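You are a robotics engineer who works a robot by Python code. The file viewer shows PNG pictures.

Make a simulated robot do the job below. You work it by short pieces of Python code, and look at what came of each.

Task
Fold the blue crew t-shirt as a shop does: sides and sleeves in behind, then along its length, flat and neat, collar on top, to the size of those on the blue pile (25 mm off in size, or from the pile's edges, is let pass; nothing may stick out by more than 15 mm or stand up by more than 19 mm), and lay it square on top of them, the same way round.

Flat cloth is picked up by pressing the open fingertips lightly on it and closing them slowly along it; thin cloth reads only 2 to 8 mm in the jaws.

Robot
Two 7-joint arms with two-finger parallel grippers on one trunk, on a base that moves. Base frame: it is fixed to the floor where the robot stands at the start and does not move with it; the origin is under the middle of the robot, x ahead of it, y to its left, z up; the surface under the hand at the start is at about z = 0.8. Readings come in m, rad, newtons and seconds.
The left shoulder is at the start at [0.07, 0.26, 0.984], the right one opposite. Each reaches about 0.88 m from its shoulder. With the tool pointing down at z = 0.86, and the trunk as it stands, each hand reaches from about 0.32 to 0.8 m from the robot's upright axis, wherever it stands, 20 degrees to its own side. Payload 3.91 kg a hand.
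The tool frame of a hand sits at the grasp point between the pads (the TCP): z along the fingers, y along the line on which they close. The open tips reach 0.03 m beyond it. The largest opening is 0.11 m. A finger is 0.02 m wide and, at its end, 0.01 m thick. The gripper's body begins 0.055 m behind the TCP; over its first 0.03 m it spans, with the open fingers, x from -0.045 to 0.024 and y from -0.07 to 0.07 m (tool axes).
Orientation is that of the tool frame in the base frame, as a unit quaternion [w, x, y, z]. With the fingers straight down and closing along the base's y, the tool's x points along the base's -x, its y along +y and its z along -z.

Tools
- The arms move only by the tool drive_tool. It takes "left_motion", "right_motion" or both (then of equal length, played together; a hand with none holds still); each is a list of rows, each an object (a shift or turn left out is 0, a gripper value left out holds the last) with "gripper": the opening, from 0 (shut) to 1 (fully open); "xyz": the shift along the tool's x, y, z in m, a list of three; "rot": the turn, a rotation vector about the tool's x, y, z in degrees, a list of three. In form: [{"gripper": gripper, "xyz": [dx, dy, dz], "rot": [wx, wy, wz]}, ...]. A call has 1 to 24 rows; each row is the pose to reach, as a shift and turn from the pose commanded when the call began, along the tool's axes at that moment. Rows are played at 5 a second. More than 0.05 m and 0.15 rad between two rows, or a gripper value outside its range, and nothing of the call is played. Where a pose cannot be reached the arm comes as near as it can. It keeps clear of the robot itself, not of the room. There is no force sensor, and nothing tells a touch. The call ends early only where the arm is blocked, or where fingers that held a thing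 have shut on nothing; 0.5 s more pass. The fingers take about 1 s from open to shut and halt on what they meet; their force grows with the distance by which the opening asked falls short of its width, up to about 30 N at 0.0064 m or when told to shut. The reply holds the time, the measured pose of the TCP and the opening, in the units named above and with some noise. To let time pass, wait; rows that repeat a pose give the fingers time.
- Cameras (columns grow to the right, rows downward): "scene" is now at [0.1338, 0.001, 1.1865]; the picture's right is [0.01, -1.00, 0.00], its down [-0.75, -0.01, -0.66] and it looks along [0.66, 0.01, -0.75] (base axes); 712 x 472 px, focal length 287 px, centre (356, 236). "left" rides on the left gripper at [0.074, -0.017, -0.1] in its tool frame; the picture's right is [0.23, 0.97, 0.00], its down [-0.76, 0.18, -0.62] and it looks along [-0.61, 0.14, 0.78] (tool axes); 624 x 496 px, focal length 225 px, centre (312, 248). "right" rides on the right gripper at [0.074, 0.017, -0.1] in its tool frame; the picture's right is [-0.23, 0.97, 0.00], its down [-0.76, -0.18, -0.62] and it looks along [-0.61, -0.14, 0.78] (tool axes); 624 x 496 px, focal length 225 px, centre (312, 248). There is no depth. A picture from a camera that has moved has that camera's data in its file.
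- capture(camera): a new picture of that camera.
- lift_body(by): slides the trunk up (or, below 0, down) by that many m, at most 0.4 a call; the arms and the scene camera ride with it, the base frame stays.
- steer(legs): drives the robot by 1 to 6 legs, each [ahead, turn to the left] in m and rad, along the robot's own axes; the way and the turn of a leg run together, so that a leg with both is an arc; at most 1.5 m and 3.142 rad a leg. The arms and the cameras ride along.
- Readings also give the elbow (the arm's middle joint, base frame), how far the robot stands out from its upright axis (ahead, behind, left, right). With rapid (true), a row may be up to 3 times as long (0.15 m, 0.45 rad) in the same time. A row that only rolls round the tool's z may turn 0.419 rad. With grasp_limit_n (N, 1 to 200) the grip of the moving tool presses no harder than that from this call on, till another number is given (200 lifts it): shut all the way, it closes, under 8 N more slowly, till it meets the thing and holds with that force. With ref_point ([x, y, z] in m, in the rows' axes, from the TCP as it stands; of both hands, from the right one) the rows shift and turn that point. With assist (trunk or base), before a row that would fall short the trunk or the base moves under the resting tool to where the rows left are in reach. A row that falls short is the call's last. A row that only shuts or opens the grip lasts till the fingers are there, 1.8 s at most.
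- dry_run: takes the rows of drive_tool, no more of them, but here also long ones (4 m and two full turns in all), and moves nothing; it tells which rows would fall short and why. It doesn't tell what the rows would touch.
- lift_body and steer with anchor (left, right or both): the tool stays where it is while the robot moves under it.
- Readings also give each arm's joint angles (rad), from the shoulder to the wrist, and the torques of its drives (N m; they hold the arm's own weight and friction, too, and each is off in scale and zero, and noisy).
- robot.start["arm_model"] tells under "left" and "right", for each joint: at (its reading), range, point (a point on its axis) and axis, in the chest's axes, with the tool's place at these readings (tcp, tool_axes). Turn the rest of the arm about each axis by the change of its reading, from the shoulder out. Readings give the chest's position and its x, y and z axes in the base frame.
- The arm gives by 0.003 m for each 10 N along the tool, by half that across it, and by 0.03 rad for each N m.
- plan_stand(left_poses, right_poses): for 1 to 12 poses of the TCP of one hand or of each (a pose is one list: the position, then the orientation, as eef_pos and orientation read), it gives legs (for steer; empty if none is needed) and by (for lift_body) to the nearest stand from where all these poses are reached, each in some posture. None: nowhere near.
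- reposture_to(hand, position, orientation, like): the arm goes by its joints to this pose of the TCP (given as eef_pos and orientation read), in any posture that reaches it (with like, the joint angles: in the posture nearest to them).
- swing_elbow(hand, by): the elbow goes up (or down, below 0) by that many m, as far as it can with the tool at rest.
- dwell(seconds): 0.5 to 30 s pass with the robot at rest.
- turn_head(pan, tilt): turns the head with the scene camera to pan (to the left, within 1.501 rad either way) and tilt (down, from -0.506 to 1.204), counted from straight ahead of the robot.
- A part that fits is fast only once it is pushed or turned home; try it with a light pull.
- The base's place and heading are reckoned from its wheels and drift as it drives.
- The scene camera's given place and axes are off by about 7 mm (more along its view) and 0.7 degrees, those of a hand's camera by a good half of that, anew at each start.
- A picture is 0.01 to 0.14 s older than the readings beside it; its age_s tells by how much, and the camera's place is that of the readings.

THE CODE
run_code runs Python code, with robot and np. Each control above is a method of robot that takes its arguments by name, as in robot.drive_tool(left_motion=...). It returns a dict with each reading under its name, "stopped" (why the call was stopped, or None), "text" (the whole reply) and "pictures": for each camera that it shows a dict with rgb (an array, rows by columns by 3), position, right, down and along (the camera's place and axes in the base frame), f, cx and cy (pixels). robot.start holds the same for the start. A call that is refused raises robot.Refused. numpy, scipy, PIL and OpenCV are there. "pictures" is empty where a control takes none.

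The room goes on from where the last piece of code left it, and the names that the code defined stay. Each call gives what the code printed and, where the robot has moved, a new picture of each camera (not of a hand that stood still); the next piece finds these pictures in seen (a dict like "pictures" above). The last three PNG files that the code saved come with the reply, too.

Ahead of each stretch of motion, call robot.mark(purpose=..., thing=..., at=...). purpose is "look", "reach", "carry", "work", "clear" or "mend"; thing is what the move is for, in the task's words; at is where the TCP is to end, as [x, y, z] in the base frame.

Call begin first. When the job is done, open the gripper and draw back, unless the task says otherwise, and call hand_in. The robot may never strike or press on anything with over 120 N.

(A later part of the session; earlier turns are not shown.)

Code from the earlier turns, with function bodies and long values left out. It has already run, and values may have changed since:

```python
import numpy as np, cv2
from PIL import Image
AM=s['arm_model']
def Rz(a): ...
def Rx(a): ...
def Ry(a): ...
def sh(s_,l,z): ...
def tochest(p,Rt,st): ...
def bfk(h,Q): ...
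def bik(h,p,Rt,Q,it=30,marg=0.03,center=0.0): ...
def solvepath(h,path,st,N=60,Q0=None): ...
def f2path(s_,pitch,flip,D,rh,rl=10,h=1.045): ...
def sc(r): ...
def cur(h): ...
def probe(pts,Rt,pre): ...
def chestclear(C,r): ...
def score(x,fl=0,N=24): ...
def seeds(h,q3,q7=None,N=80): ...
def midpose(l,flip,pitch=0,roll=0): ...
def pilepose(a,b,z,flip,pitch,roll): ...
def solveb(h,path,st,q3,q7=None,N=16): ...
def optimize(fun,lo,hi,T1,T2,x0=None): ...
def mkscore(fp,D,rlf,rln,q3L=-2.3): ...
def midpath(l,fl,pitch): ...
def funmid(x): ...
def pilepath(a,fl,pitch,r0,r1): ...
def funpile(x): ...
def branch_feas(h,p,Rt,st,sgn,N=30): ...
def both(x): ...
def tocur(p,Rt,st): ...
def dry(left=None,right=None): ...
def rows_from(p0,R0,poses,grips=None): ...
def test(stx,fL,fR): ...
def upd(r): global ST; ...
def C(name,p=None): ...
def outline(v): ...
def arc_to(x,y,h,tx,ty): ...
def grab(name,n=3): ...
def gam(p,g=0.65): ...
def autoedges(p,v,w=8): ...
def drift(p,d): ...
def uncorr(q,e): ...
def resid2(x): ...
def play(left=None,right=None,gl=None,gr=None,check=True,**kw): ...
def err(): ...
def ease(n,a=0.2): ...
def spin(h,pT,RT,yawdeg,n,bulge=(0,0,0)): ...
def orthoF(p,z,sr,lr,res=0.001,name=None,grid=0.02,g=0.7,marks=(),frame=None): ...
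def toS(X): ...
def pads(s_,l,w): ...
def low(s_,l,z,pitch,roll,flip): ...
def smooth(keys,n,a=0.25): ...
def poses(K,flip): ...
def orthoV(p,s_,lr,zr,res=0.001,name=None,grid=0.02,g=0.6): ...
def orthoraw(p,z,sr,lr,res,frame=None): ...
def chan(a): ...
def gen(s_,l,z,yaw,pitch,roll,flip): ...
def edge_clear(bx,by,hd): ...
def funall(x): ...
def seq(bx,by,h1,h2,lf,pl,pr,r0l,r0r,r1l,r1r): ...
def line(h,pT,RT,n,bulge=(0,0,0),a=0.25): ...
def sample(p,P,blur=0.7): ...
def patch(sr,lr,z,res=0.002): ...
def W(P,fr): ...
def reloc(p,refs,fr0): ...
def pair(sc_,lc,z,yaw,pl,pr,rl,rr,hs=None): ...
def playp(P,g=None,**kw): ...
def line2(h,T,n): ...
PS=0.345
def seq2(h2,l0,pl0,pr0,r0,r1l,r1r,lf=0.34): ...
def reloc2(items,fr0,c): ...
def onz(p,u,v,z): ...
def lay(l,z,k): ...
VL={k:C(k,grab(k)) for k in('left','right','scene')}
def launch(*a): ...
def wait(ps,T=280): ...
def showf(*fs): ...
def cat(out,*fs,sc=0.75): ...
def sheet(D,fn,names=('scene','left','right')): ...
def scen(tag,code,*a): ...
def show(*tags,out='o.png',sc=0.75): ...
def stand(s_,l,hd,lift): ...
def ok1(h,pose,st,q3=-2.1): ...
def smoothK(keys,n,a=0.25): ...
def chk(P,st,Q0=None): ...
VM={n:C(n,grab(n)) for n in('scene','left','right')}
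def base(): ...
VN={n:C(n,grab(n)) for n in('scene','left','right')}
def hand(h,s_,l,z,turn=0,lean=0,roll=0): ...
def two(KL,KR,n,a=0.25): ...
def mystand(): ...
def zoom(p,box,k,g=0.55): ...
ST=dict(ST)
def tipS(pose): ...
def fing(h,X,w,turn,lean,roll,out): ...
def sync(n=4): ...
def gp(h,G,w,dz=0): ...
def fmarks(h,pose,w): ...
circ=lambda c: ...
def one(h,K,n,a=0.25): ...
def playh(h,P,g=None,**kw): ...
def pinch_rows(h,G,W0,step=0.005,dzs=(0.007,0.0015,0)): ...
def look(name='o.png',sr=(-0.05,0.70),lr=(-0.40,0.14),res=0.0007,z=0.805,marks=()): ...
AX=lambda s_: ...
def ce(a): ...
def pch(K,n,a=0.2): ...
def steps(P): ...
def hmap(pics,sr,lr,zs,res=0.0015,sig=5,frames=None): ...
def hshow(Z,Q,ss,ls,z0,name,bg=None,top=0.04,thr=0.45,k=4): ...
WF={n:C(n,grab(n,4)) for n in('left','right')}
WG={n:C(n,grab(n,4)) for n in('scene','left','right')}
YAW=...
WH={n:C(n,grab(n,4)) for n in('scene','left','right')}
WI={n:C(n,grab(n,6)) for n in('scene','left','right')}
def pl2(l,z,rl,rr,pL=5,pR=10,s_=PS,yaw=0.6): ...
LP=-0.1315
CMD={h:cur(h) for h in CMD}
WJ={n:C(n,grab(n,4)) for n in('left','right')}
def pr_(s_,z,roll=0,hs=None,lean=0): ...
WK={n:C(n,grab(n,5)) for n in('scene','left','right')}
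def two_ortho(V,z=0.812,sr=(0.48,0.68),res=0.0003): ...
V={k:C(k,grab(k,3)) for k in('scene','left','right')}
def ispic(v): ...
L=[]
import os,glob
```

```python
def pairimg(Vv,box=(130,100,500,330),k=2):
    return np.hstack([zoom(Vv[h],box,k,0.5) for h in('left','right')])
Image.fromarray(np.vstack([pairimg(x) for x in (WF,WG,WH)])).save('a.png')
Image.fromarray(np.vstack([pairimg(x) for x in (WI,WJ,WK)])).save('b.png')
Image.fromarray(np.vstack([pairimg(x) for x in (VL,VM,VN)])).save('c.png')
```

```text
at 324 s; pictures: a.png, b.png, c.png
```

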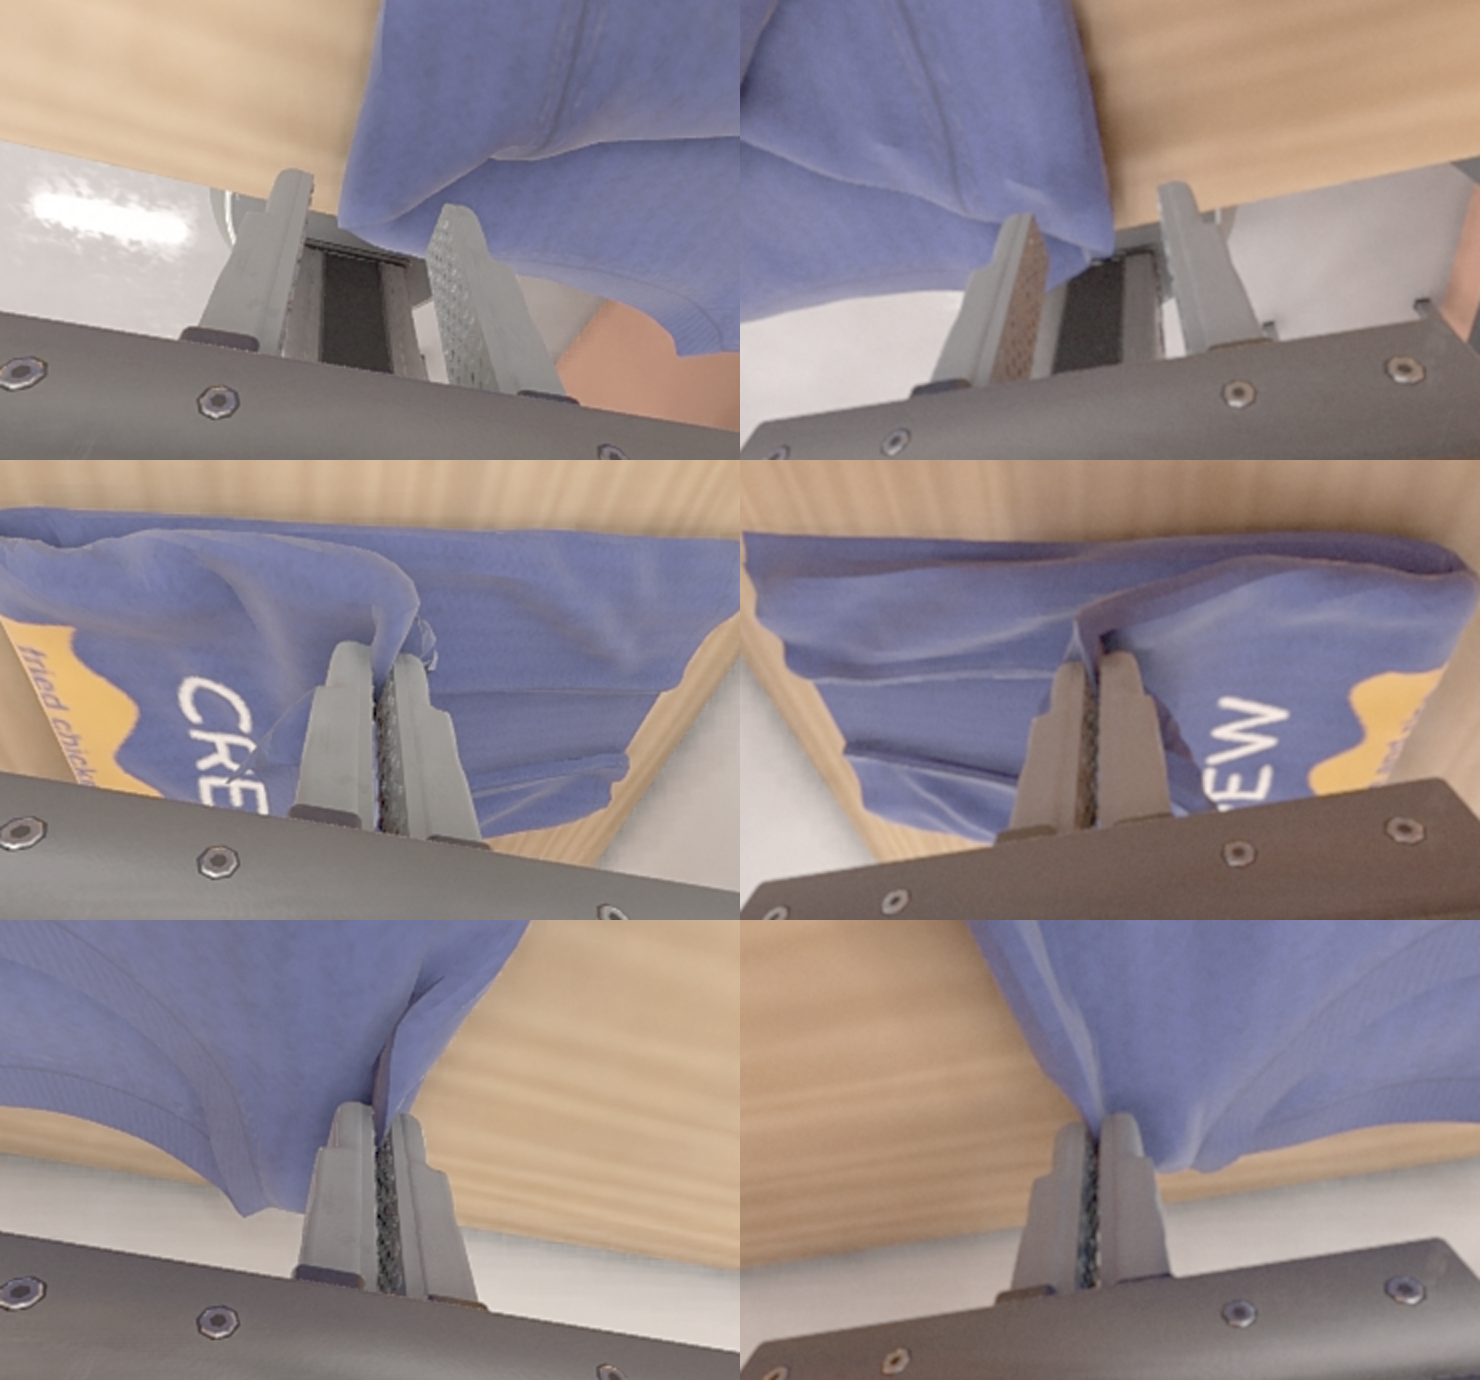

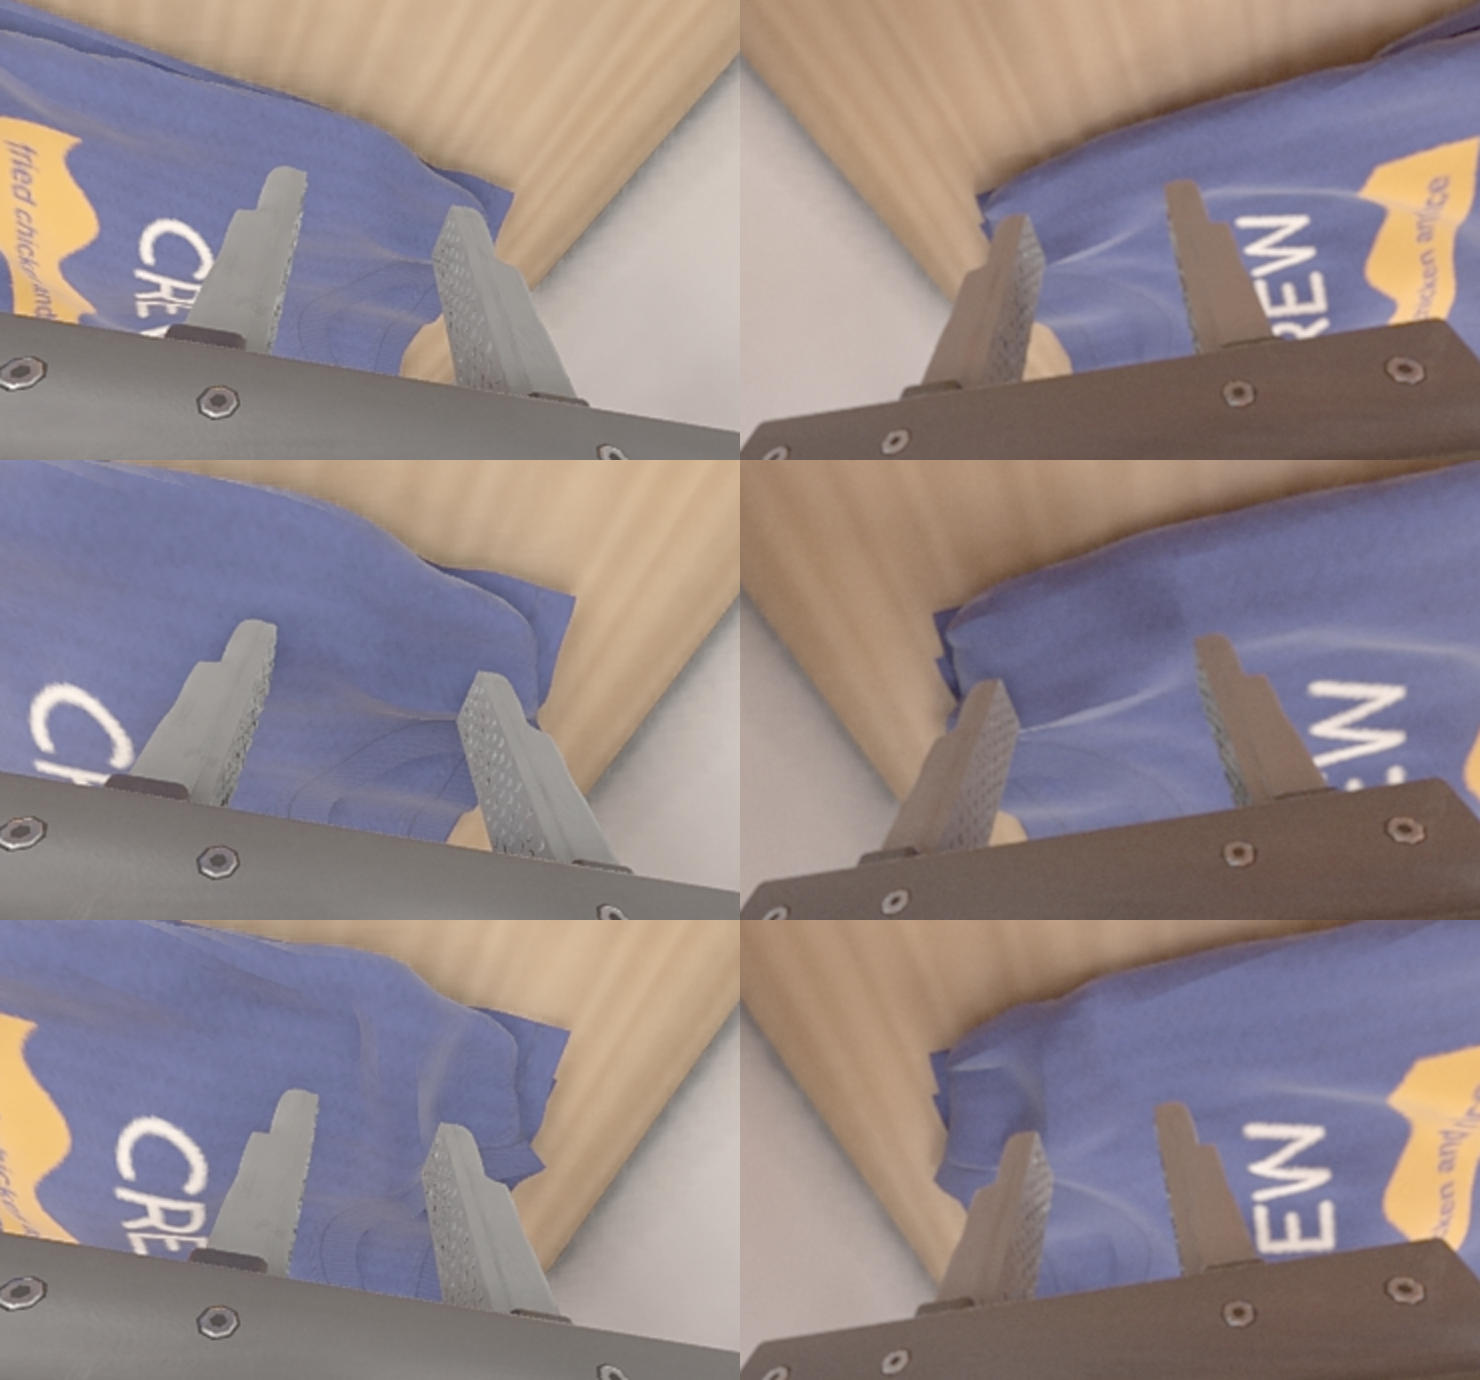

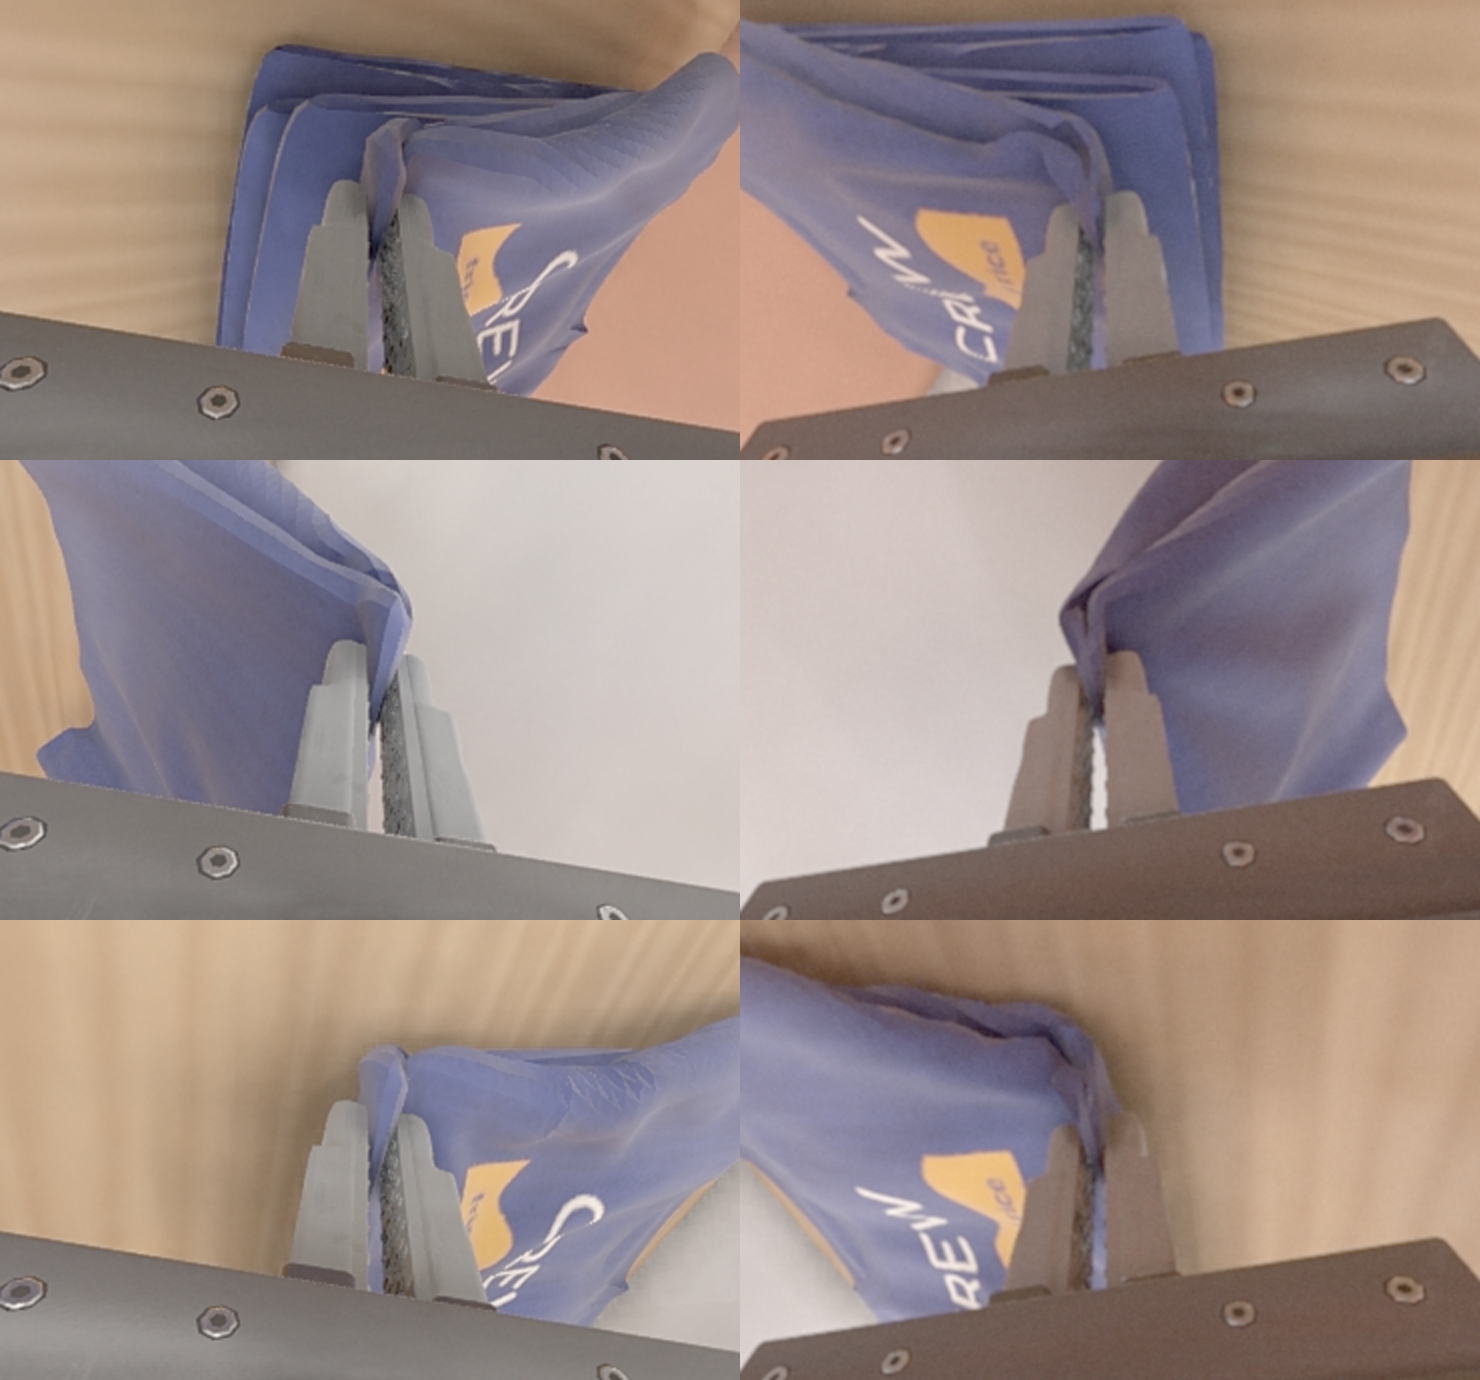

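```python
for k in('GL','GR','W0','HS','LP','PS','PILE'):
    print(k,globals().get(k))
a=np.hstack([orthoF(V['left'],0.805,(0.50,0.67),(-0.07,0.04),0.0002,None,grid=0.01,g=0.45),orthoF(V['right'],0.805,(0.50,0.67),(-0.31,-0.20),0.0002,None,grid=0.01,g=0.45)])
Image.fromarray(a).save('a.png')
a=np.hstack([orthoF(V['left'],0.825,(0.50,0.67),(-0.07,0.04),0.0002,None,grid=0.01,g=0.45),orthoF(V['right'],0.825,(0.50,0.67),(-0.31,-0.20),0.0002,None,grid=0.01,g=0.45)])
Image.fromarray(a).save('b.png')
Image.fromarray(np.hstack([ce(zoom(V['left'],(230,90,430,250),4,0.6)),ce(zoom(V['right'],(200,90,400,250),4,0.6))])).save('c.png')
```

```text
GL {'X': (0.027, -0.015, 0.8033), 'turn': -88, 'lean': 0, 'roll': -3, 'out': (0, 1)}
GR {'X': (0.025, -0.233, 0.8033), 'turn': -88, 'lean': 0, 'roll': -3, 'out': (0, -1)}
W0 0.062
HS 0.1065
LP -0.1315
PS 0.345
PILE [(0.208, -0.473), (0.478, -0.473), (0.484, -0.793), (0.21, -0.795)]
at 324 s; pictures: a.png, b.png, c.png
```

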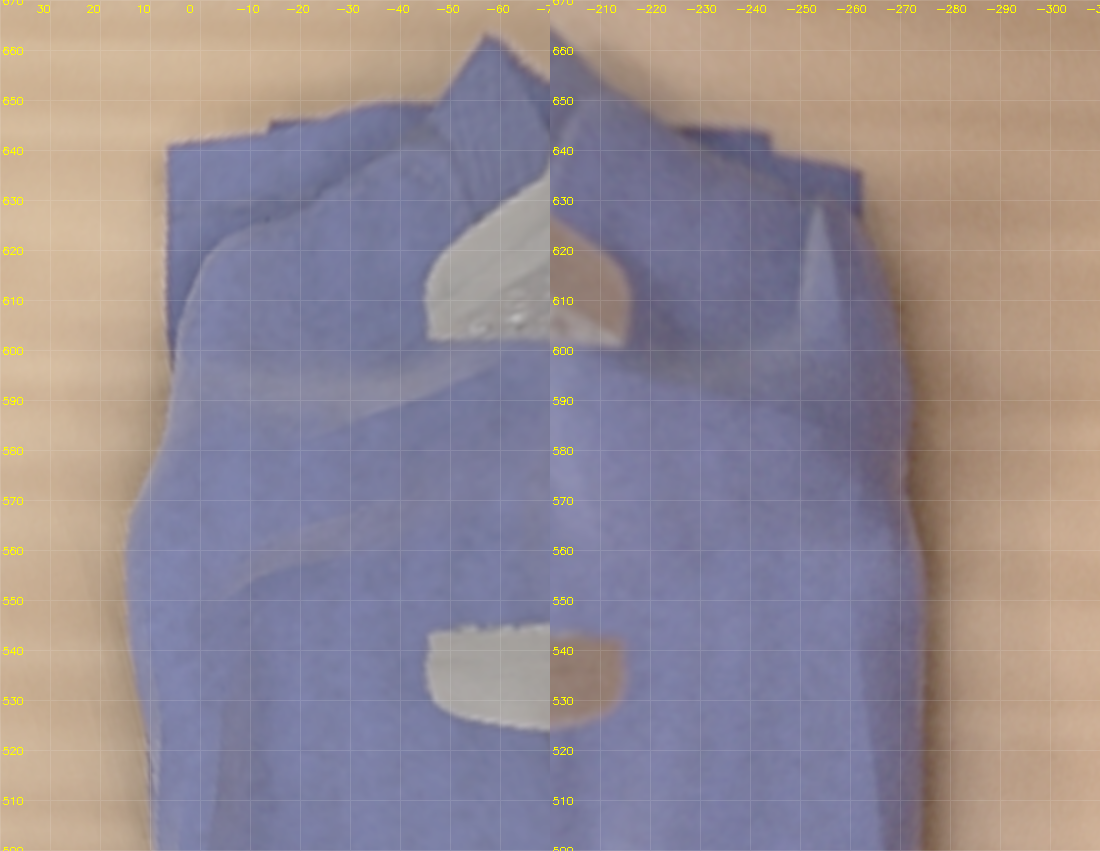

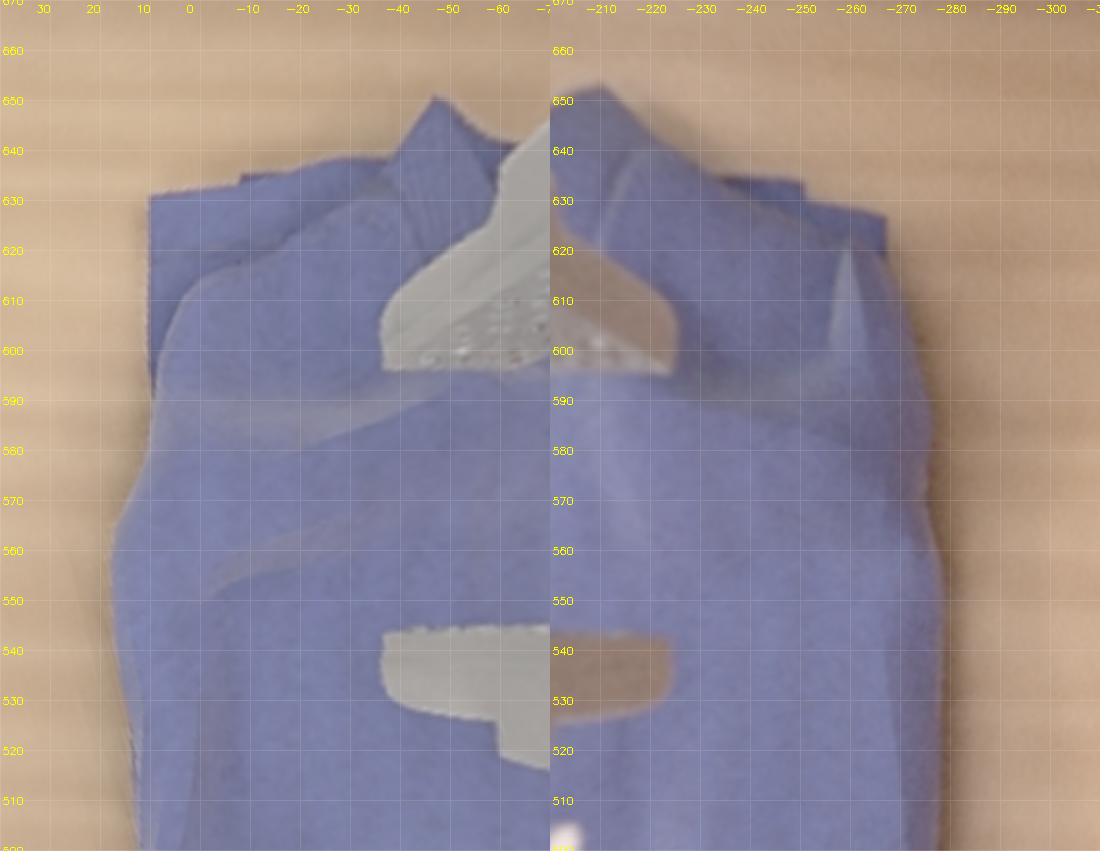

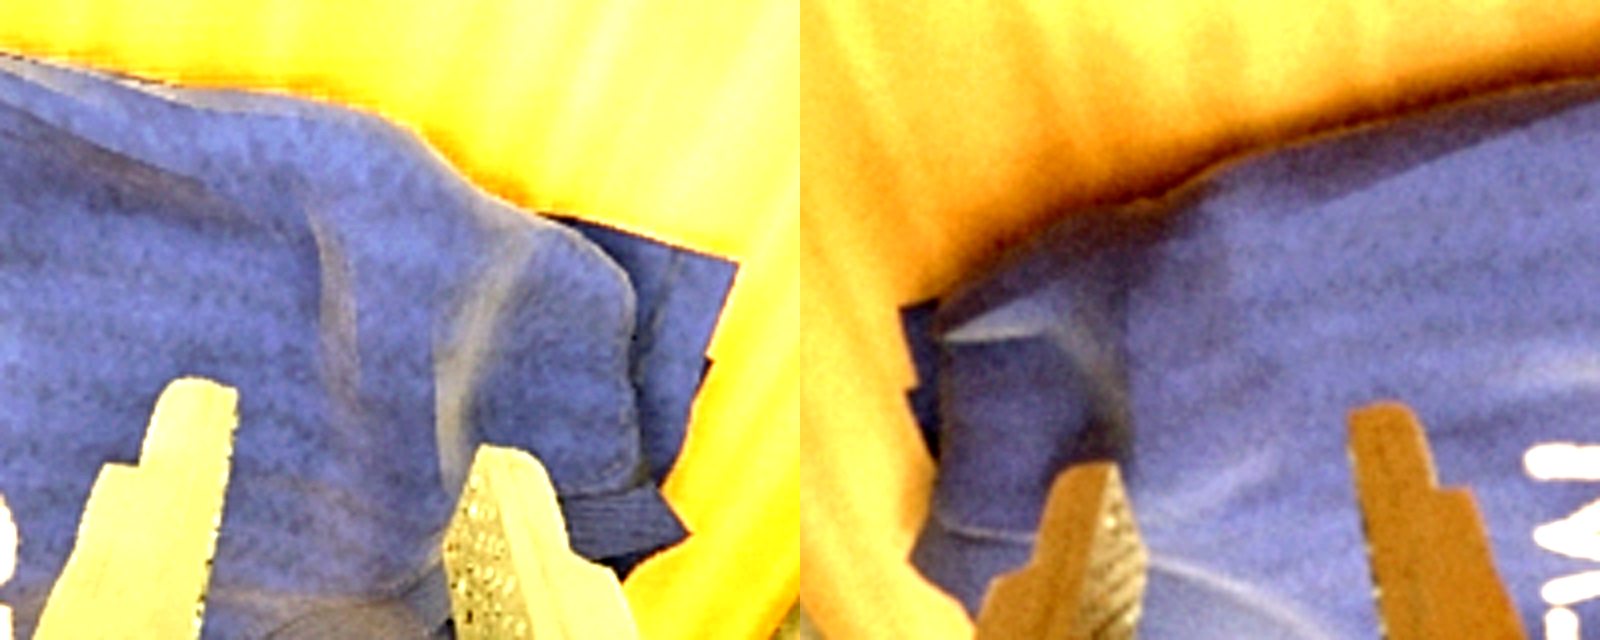

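```python
SG={'left':1,'right':-1}
def sp(h,X,w,al,be,yaw=0,tw=0):
    """side pinch: X = inner finger's pad tip edge (table frame); al outward lean, be forward tilt, yaw of the packet (0: collar to +s)"""
    sg=SG[h];R0=np.diag([-1.,1,-1])
    Rt=Rz(YAW+yaw)@Rx(-sg*al)@R0@Ry(-be)@Rz(tw)
    if (Rz(YAW+yaw).T@Rt[:,2])[0]*be<0:raise Exception('sign')
    return sh(X[0],X[1],X[2]+0.01*abs(np.sin(np.radians(be))))-0.03*Rt[:,2]+sg*w/2*Rt[:,1],Rt
for h in SG:
    p,Rt=sp(h,(0.6,LP+SG[h]*0.105,0.81),0.05,10,20);print(h,np.round(toS(p),3),np.round(Rz(YAW).T@Rt,2).T.tolist())
orthoF(V['scene'],0.815,(0.28,0.70),(-0.32,0.06),0.0005,'a.png',grid=0.02,g=0.5)
st=mystand();print(st)
for h in SG:
    P=[CMD[h]]+line(h,*sp(h,(0.6,LP+SG[h]*0.105,0.84),0.05,8,0),10)+[sp(h,(0.6,LP+SG[h]*0.105,0.81),0.012,a,0) for a in(8,14,20)]
    P+=[sp(h,(s_,LP+SG[h]*0.105,z),0.01,20,b) for s_,z,b in((0.595,0.87,10),(0.57,0.95,20),(0.52,1.04,28),(0.46,1.12,30))]
    Q,i=solvepath(h,P,st,Q0=np.array(ST[h+'_joint angles']));print(h,i);print(None if Q is None else np.round(Q[[10,13,14,15,16,17]],2))
print(AM['left']['lo'],AM['left']['hi'])
```

```text
left [0.59  0.003 0.837] [[-0.94, -0.06, -0.34], [-0.0, 0.98, -0.17], [0.34, -0.16, -0.93]]
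right [ 0.59  -0.266  0.837] [[-0.94, 0.06, -0.34], [-0.0, 0.98, 0.17], [0.34, 0.16, -0.93]]
(0.3125, -0.1505, np.float64(3.666929888837269), 0.2552000000000001)
left 16
None
right 16
None
[-1.152 -0.401 -2.566  0.035 -1.466 -2.007 -3.002] [2.967 2.566 2.566 2.513 1.466 2.007 3.002]
at 324 s; pictures: a.png
```

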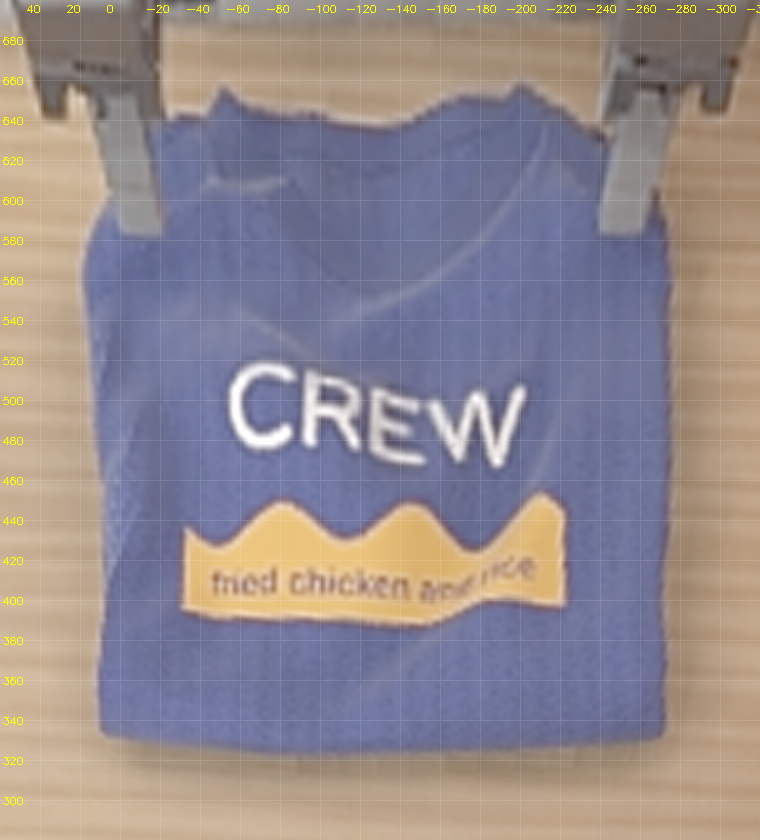

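```python
def trace(h,P,st,Q0):
    Q=np.atleast_2d(Q0);out=[]
    for p,Rt in P:
        pc,Rc=tochest(p,Rt,st);Q,e=bik(h,pc,Rc,Q,it=30,center=1.0);out.append(np.r_[Q[0],e[0]*1e3])
    return np.array(out)
for h in SG:
    P=[CMD[h]]+line(h,*sp(h,(0.6,LP+SG[h]*0.105,0.84),0.05,8,0),10)+[sp(h,(0.6,LP+SG[h]*0.105,0.81),0.012,a,0) for a in(8,14,20)]
    K=pch([(0.6,0.81,0),(0.595,0.87,10),(0.57,0.95,20),(0.52,1.04,28),(0.46,1.12,30)],12)
    P+=[sp(h,(s_,LP+SG[h]*0.105,z),0.01,20,b) for s_,z,b in K]
    print(h);print(np.round(trace(h,P,st,ST[h+'_joint angles'])[8:],2))
```

```text
left
[[ 1.54  0.03 -2.1   0.79 -1.06  0.43  2.24  0.  ]
 [ 1.52  0.04 -2.08  0.77 -1.07  0.41  2.36  0.  ]
 [ 1.51  0.04 -2.06  0.76 -1.07  0.41  2.41  0.  ]
 [ 1.45 -0.05 -2.11  0.62 -1.03  0.45  2.4   0.  ]
 [ 1.44  0.04 -2.02  0.69 -0.99  0.43  2.37  0.  ]
 [ 1.42  0.11 -1.95  0.74 -0.94  0.44  2.35  0.  ]
 [ 1.42  0.15 -1.91  0.82 -0.94  0.37  2.37  0.  ]
 [ 1.44  0.22 -1.83  0.97 -0.95  0.24  2.41  0.  ]
 [ 1.46  0.29 -1.76  1.15 -0.96  0.1   2.48  0.  ]
 [ 1.48  0.35 -1.71  1.3  -0.98 -0.01  2.55  0.  ]
 [ 1.51  0.41 -1.65  1.46 -1.02 -0.13  2.64  0.  ]
 [ 1.54  0.45 -1.6   1.61 -1.07 -0.22  2.74  0.  ]
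 [ 1.58  0.48 -1.56  1.76 -1.14 -0.29  2.87  0.  ]
 [ 1.48  0.47 -1.27  1.89 -1.42 -0.41  2.97  0.03]
 [ 1.52  0.51 -1.23  1.94 -1.44 -0.35  2.97 22.65]
 [ 1.58  0.54 -1.22  1.99 -1.44 -0.28  2.97 43.86]
 [ 1.63  0.57 -1.21  2.02 -1.44 -0.21  2.97 59.39]
 [ 1.66  0.58 -1.21  2.03 -1.44 -0.17  2.97 66.2 ]]
right
[[ 1.54  0.09 -2.09  0.83 -1.06  0.42  2.19  0.  ]
 [ 1.53  0.1  -2.07  0.8  -1.06  0.41  2.31  0.  ]
 [ 1.52  0.1  -2.06  0.79 -1.06  0.4   2.37  0.  ]
 [ 1.46  0.03 -2.09  0.68 -1.04  0.42  2.35  0.  ]
 [ 1.44  0.1  -2.02  0.73 -0.99  0.43  2.33  0.  ]
 [ 1.42  0.16 -1.97  0.76 -0.93  0.46  2.3   0.  ]
 [ 1.43  0.2  -1.92  0.84 -0.94  0.39  2.32  0.  ]
 [ 1.45  0.27 -1.85  0.99 -0.94  0.27  2.38  0.  ]
 [ 1.47  0.35 -1.79  1.16 -0.94  0.14  2.44  0.  ]
 [ 1.5   0.41 -1.74  1.32 -0.96  0.03  2.51  0.  ]
 [ 1.53  0.47 -1.69  1.48 -0.99 -0.08  2.6   0.  ]
 [ 1.56  0.52 -1.64  1.63 -1.03 -0.17  2.69  0.  ]
 [ 1.61  0.56 -1.61  1.79 -1.09 -0.25  2.81  0.  ]
 [ 1.67  0.58 -1.59  1.93 -1.15 -0.3   2.95  0.  ]
 [ 1.53  0.58 -1.23  2.   -1.44 -0.33  2.97 11.25]
 [ 1.59  0.62 -1.22  2.05 -1.44 -0.25  2.97 31.72]
 [ 1.64  0.65 -1.21  2.08 -1.44 -0.18  2.97 46.68]
 [ 1.67  0.66 -1.21  2.09 -1.44 -0.14  2.97 53.22]]
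at 324 s; pictures: none, as the robot has not moved
```

```python
def sp(h,X,w,al,be,yaw=0,tw=180):
    sg=SG[h];R0=np.diag([-1.,1,-1])
    R1=Rz(YAW+yaw)@Rx(-sg*al)@R0@Ry(-be)
    return sh(X[0],X[1],X[2]+0.01*abs(np.sin(np.radians(be))))-0.03*R1[:,2]+sg*w/2*R1[:,1],R1@Rz(tw)
HG=0.1025;QE={}
for h in SG:
    P=[CMD[h]]+line(h,*sp(h,(0.6,LP+SG[h]*HG,0.84),0.05,8,8),10)+[sp(h,(0.6,LP+SG[h]*HG,0.81),0.012,a,8) for a in(8,14,20)]
    K=pch([(0.6,0.81,8),(0.595,0.87,14),(0.57,0.95,22),(0.52,1.04,30),(0.46,1.13,35)],10)
    P+=[sp(h,(s_,LP+SG[h]*HG,z),0.01,20,b) for s_,z,b in K]
    T=trace(h,P,st,ST[h+'_joint angles']);QE[h]=T[-1,:7];print(h);print(np.round(T[[0,3,6,10,13,15,17,19,21,23]],2))
def pp(l,z,aL,aR,bL,bR,s_=PS,yaw=0.6,hg=None,w=0.01):
    d=Rz(yaw)@np.array([HG if hg is None else hg,0,0])
    return sp('left',(s_+d[0],l+d[1],z),w,aL,bL,yaw-90),sp('right',(s_-d[0],l-d[1],z),w,aR,bR,yaw-90)
for hd in(-61,-66):
  for lift in(0.255,0.2,0.14):
    st2=stand(-0.097,-0.111,hd,lift)
    for h,i in(('left',0),('right',1)):
        res=[]
        for al in(-15,-5,5,15,25):
            b0=None
            for be in range(10,60,3):
                P=[pp(l,z,al,al,be,be)[i] for l,z in((-0.55,1.05),(-0.65,0.98),(-0.72,0.92),(-0.76,0.875))]
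                T=trace(h,P,st2,QE[h])
                if T[-1,7]<1 and T[-1,3]>0.3:b0=be;break
            res.append((al,b0))
        print(hd,lift,h,res)
```

```text
left
[[ 1.66  0.01 -2.14  1.05 -1.11  0.35  1.11  0.  ]
 [ 1.64  0.04 -2.13  1.08 -1.07  0.27  0.71  0.  ]
 [ 1.6   0.1  -2.07  1.09 -1.02  0.17  0.1   0.  ]
 [ 1.54  0.16 -2.01  1.06 -0.96  0.15 -0.58  0.  ]
 [ 1.41  0.24 -1.88  1.03 -0.83  0.16 -0.67  0.  ]
 [ 1.46  0.3  -1.85  1.2  -0.85  0.06 -0.6   0.  ]
 [ 1.58  0.4  -1.83  1.5  -0.87 -0.11 -0.42  0.  ]
 [ 1.77  0.46 -1.86  1.84 -0.92 -0.27 -0.15  0.  ]
 [ 2.05  0.45 -1.93  2.13 -0.97 -0.31  0.2   0.  ]
 [ 2.27  0.42 -1.96  2.28 -0.97 -0.26  0.4   0.  ]]
right
[[ 1.66  0.08 -2.13  1.1  -1.11  0.32  1.07  0.  ]
 [ 1.65  0.11 -2.12  1.12 -1.06  0.25  0.67  0.  ]
 [ 1.6   0.17 -2.07  1.13 -1.01  0.17  0.06  0.  ]
 [ 1.54  0.22 -2.01  1.08 -0.96  0.15 -0.63  0.  ]
 [ 1.42  0.29 -1.89  1.05 -0.83  0.19 -0.72  0.  ]
 [ 1.47  0.36 -1.85  1.22 -0.85  0.08 -0.65  0.  ]
 [ 1.58  0.46 -1.83  1.52 -0.87 -0.09 -0.48  0.  ]
 [ 1.76  0.54 -1.85  1.85 -0.91 -0.25 -0.23  0.  ]
 [ 2.04  0.55 -1.92  2.16 -0.97 -0.3   0.1   0.  ]
 [ 2.25  0.53 -1.96  2.31 -0.97 -0.25  0.3   0.  ]]
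-61 0.255 left [(-15, 31), (-5, 31), (5, 37), (15, 43), (25, 49)]
-61 0.255 right [(-15, 37), (-5, 25), (5, 22), (15, 10), (25, 10)]
-61 0.2 left [(-15, 25), (-5, 28), (5, 31), (15, 37), (25, 43)]
-61 0.2 right [(-15, 31), (-5, 25), (5, 16), (15, 10), (25, 10)]
-61 0.14 left [(-15, 25), (-5, 28), (5, 31), (15, 34), (25, 37)]
-61 0.14 right [(-15, 28), (-5, 31), (5, 16), (15, 10), (25, 10)]
-66 0.255 left [(-15, 22), (-5, 25), (5, 28), (15, 34), (25, 40)]
-66 0.255 right [(-15, None), (-5, 40), (5, 22), (15, 13), (25, 10)]
-66 0.2 left [(-15, 19), (-5, 22), (5, 25), (15, 28), (25, 34)]
-66 0.2 right [(-15, 55), (-5, 34), (5, 22), (15, 10), (25, 10)]
-66 0.14 left [(-15, 19), (-5, 22), (5, 25), (15, 28), (25, 31)]
-66 0.14 right [(-15, 49), (-5, 34), (5, 28), (15, 10), (25, 10)]
at 324 s; pictures: none, as the robot has not moved
```

```python
XI={'left':(0.602,-0.025),'right':(0.600,-0.230)};WO={'left':0.048,'right':0.057};BE=8
def alw(w):return min(16,np.degrees(np.arcsin(min(1,0.0072/w))))
def gq(h,z,w,al=None):return sp(h,(*XI[h],z),w,alw(w) if al is None else al,BE)
PL_={h:line(h,*gq(h,0.853,WO[h]),14,bulge=(0,0,0.008)) for h in SG}
for h in SG:
    print(max(steps([CMD[h]]+PL_[h])),max(x[1] for x in steps([CMD[h]]+PL_[h])))
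    print('max s of camera box',max(toS(p+Rt@np.array([0.104,-0.02*SG[h],-0.113]))[0] for p,Rt in PL_[h]),'body',max(toS(p+Rt@np.array([x,y,z]))[0] for p,Rt in PL_[h] for x in(-0.045,0.024) for y in(-0.07,0.07) for z in(-0.055,-0.085)))
    print('tips',np.round([min(toS(p+Rt@np.array([x,y,0.03]))[2] for x in(-.01,.01) for y in(-.035,.035)) for p,Rt in PL_[h]],3))
gap=min(np.linalg.norm((a[0]+a[1]@np.array([x,y,-0.06]))-(b[0]+b[1]@np.array([x2,y2,-0.06]))) for a,b in zip(PL_['left'],PL_['right']) for x in(-0.045,0.024) for y in(-0.07,0,0.07) for x2 in(-0.045,0.024) for y2 in(-0.07,0,0.07));print('gap',gap)
if gap>0.03:
    robot.mark(purpose='reach',thing='blue crew t-shirt: both side edges by the collar end',at=[float(x) for x in gq('left',0.8075,WO['left'])[0]])
    r=play(PL_['left'],PL_['right'],[WO['left']/0.11]*14,[WO['right']/0.11]*14);err()
    V={k:C(k,grab(k,3)) for k in('left','right')};XA=V
    ims=[orthoF(V[h],0.808,(0.52,0.68),lr,0.00025,None,grid=0.01,g=0.45,marks=fmarks(h,gq(h,0.8075,WO[h]),WO[h])) for h,lr in(('left',(-0.08,0.06)),('right',(-0.32,-0.18)))]
    Image.fromarray(np.hstack(ims)).save('a.png')
```

```text
(np.float64(0.006), 0.137) 0.137
max s of camera box 0.685086125711834 body 0.6424786714597343
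tips [0.876 0.875 0.875 0.873 0.872 0.87  0.867 0.864 0.861 0.856 0.852 0.848 0.846 0.844]
(np.float64(0.005), 0.137) 0.137
max s of camera box 0.6830861257118339 body 0.6420771902994937
tips [0.876 0.875 0.875 0.874 0.872 0.87  0.868 0.865 0.861 0.857 0.853 0.849 0.846 0.845]
gap 0.08271218222871066
left err mm [ 0.9  0.8 -1.9] deg [0.  0.1 0.2] w 0.0476 q [1.623, 0.138, -2.189, 1.119, -0.826, 0.25, -0.449] tau [24.88, -0.09, 6.07, -3.62, 0.27, -0.07, -0.06]
right err mm [ 0.7  0.7 -1.3] deg [-0.2 -0.1 -0.1] w 0.0571 q [1.635, 0.194, -2.196, 1.159, -0.836, 0.232, -0.489] tau [20.32, 0.65, 7.96, -1.97, 0.22, 0.09, 0.06]
at 328 s; pictures: scene, right, left, a.png
```

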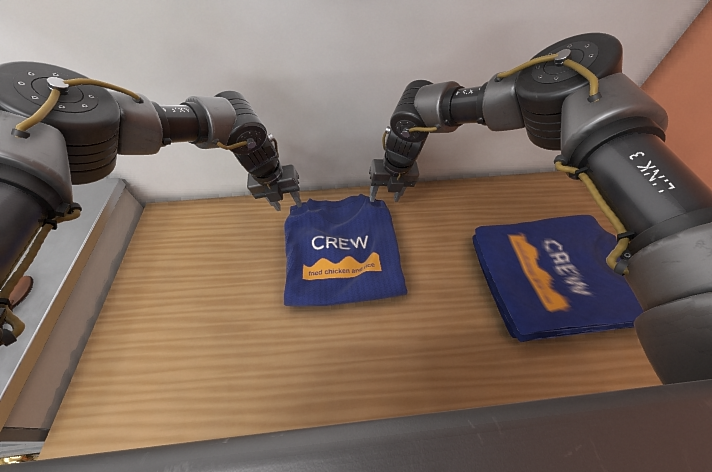

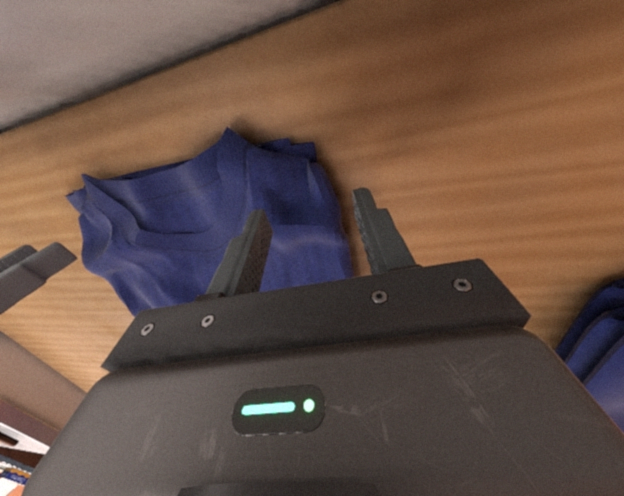

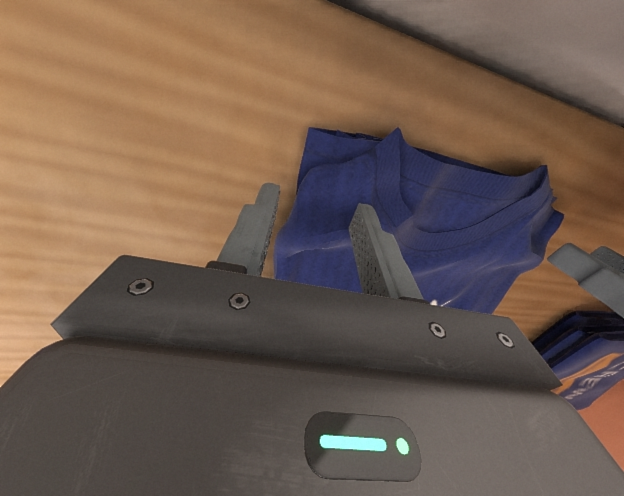

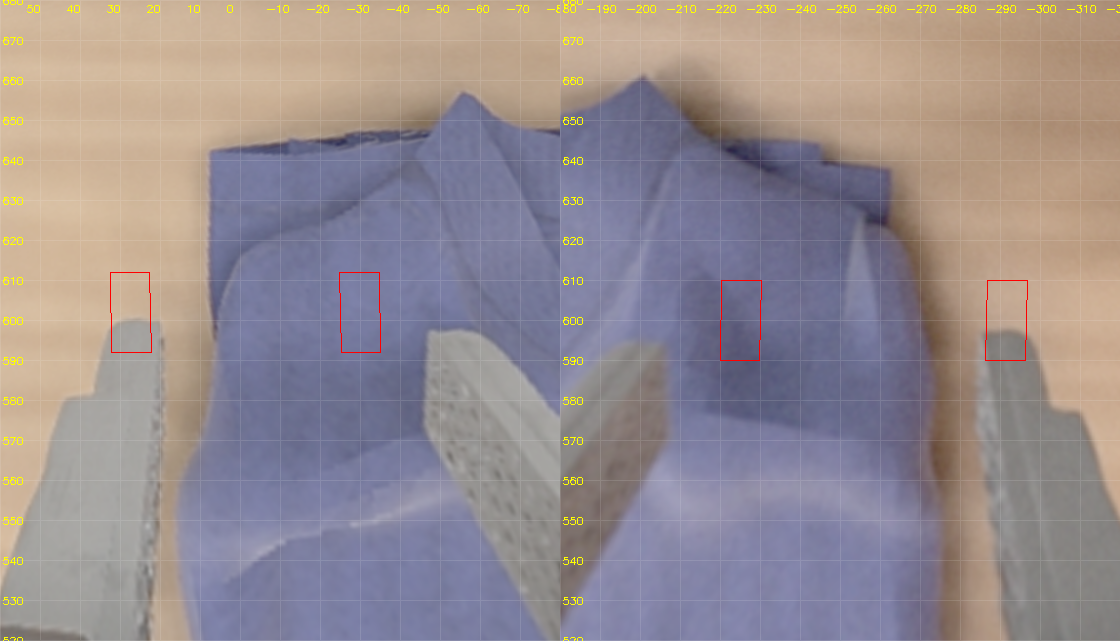

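```python
def tipz(h):
    p,Rt=cur(h);w=ST[h+'_grip_width'];o=[]
    for k in(1,-1):   # inner, outer
        o.append(np.round(toS(p+0.03*Rt[:,2]+k*SG[h]*w/2*Rt[:,1]),4).tolist())
    return o
ZI=0.8082
zs=[0.846,0.835,0.824,0.816,0.8115,0.809,ZI]
r=play([gq('left',z,WO['left']) for z in zs],[gq('right',z,WO['right']) for z in zs]);err()
for h in SG:print(h,tipz(h),'(centre of the edge; its low corner is 1.4 mm lower)')
V={k:C(k,grab(k,3)) for k in('left','right')};XB=V
Image.fromarray(pairimg(V,(190,110,440,300),3)).save('a.png')
```

```text
left err mm [0.7 0.5 0.5] deg [0.  0.  0.2] w 0.0476 q [1.536, 0.11, -2.21, 1.03, -0.78, 0.237, -0.483] tau [23.17, -0.15, 4.59, -3.11, -0.13, -0.04, -0.07]
right err mm [-0.   0.4  0.5] deg [-0.1 -0.1 -0.1] w 0.0574 q [1.546, 0.169, -2.213, 1.073, -0.789, 0.216, -0.522] tau [19.25, 0.18, 6.59, -1.5, 0.1, -0.02, 0.04]
left [[0.6028, -0.0244, 0.8101], [0.6026, 0.0227, 0.803]] (centre of the edge; its low corner is 1.4 mm lower)
right [[0.6001, -0.2295, 0.8101], [0.6, -0.2864, 0.8029]] (centre of the edge; its low corner is 1.4 mm lower)
at 330 s; pictures: scene, right, left, a.png
```

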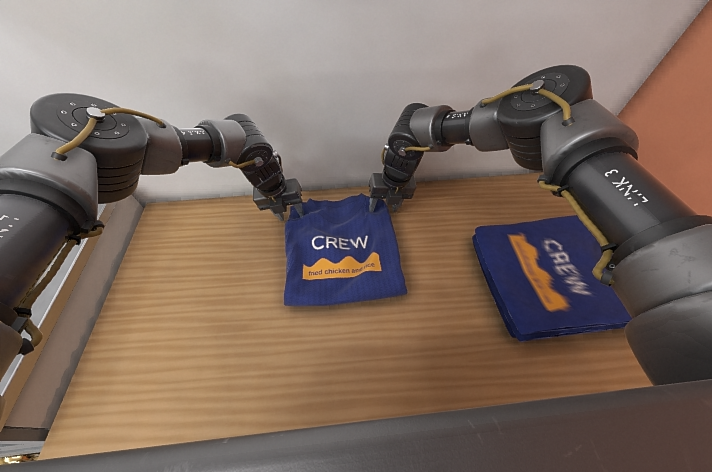

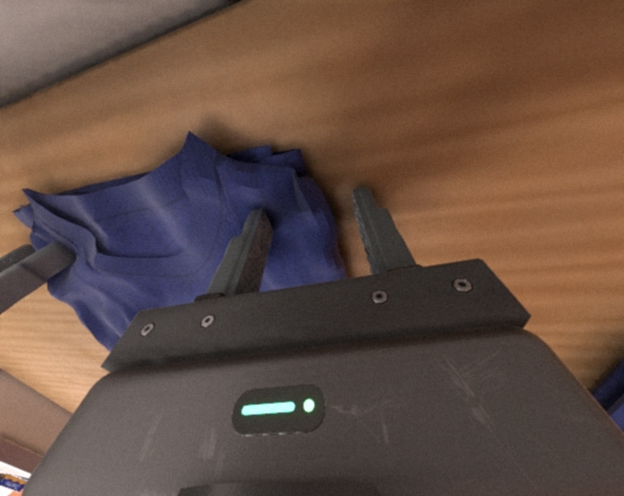

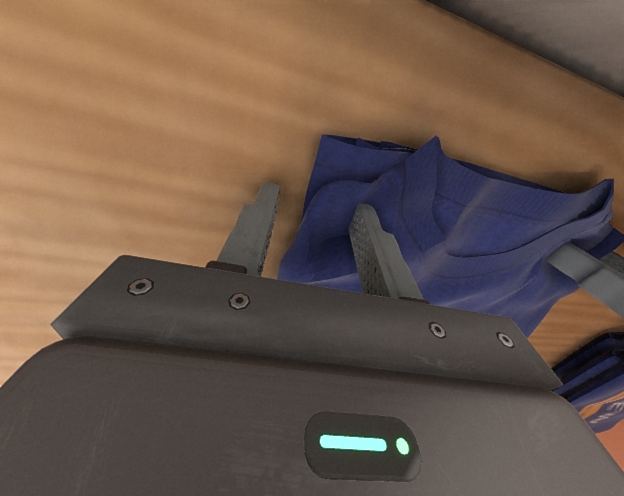

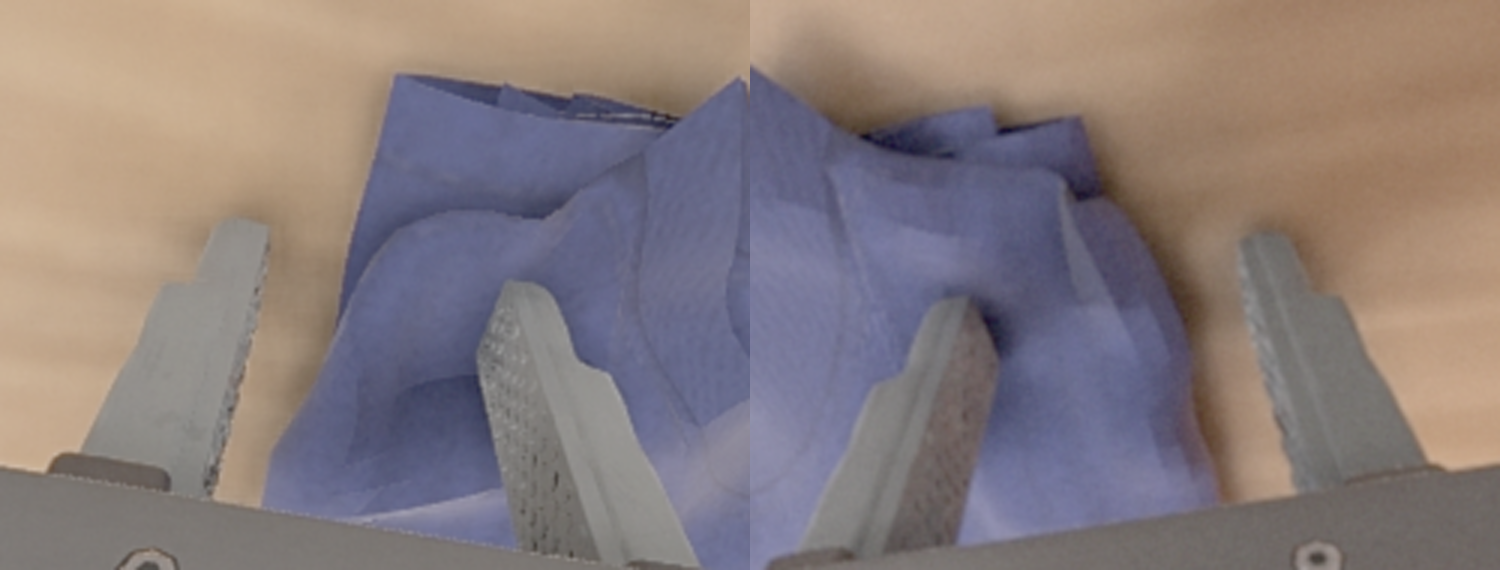

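```python
robot.mark(purpose='reach',thing='blue crew t-shirt: pinch both side edges, all layers',at=[float(x) for x in gq('left',ZI,0.008,16)[0]])
def al2(h,w):
    k=np.clip((WO[h]-w)/0.015,0,1);return min(16,np.degrees(np.arcsin(min(1,(0.0072-0.0008*k)/w))))
N=10;WS={h:np.linspace(WO[h],0.012,N+1)[1:] for h in SG}
print(WS)
P={h:[gq(h,ZI,w,al2(h,w)) for w in WS[h]]+[gq(h,ZI,0.009,16)]*2 for h in SG}
G={h:list(WS[h]/0.11)+[0.05,0] for h in SG}
r=play(P['left'],P['right'],G['left'],G['right']);print(r['stopped']);err()
for h in SG:print(h,tipz(h))
V={k:C(k,grab(k,3)) for k in('left','right')};XC=V
Image.fromarray(pairimg(V,(190,110,440,300),3)).save('a.png')
```

```text
{'left': array([0.044, 0.041, 0.037, 0.034, 0.03 , 0.026, 0.023, 0.019, 0.016, 0.012]), 'right': array([0.053, 0.048, 0.044, 0.039, 0.035, 0.03 , 0.026, 0.021, 0.017, 0.012])}
None
left err mm [ 0.4  0.8 -0.1] deg [ 0.  -0.1  0.2] w 0.0055 q [1.511, 0.164, -2.149, 1.061, -0.7, 0.243, -0.492] tau [22.67, -1.08, 5.6, -2.9, 0.5, 0.18, -0.06]
right err mm [ 0.4 -0.3  0.7] deg [-0.  -0.2 -0.3] w 0.0064 q [1.517, 0.227, -2.143, 1.098, -0.698, 0.241, -0.536] tau [18.65, -1.18, 7.5, -1.0, 0.52, 0.13, 0.05]
left [[0.6025, -0.0225, 0.809], [0.6025, -0.0172, 0.8075]]
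right [[0.6005, -0.2316, 0.8099], [0.6005, -0.2378, 0.8082]]
at 338 s; pictures: scene, right, left, a.png
```

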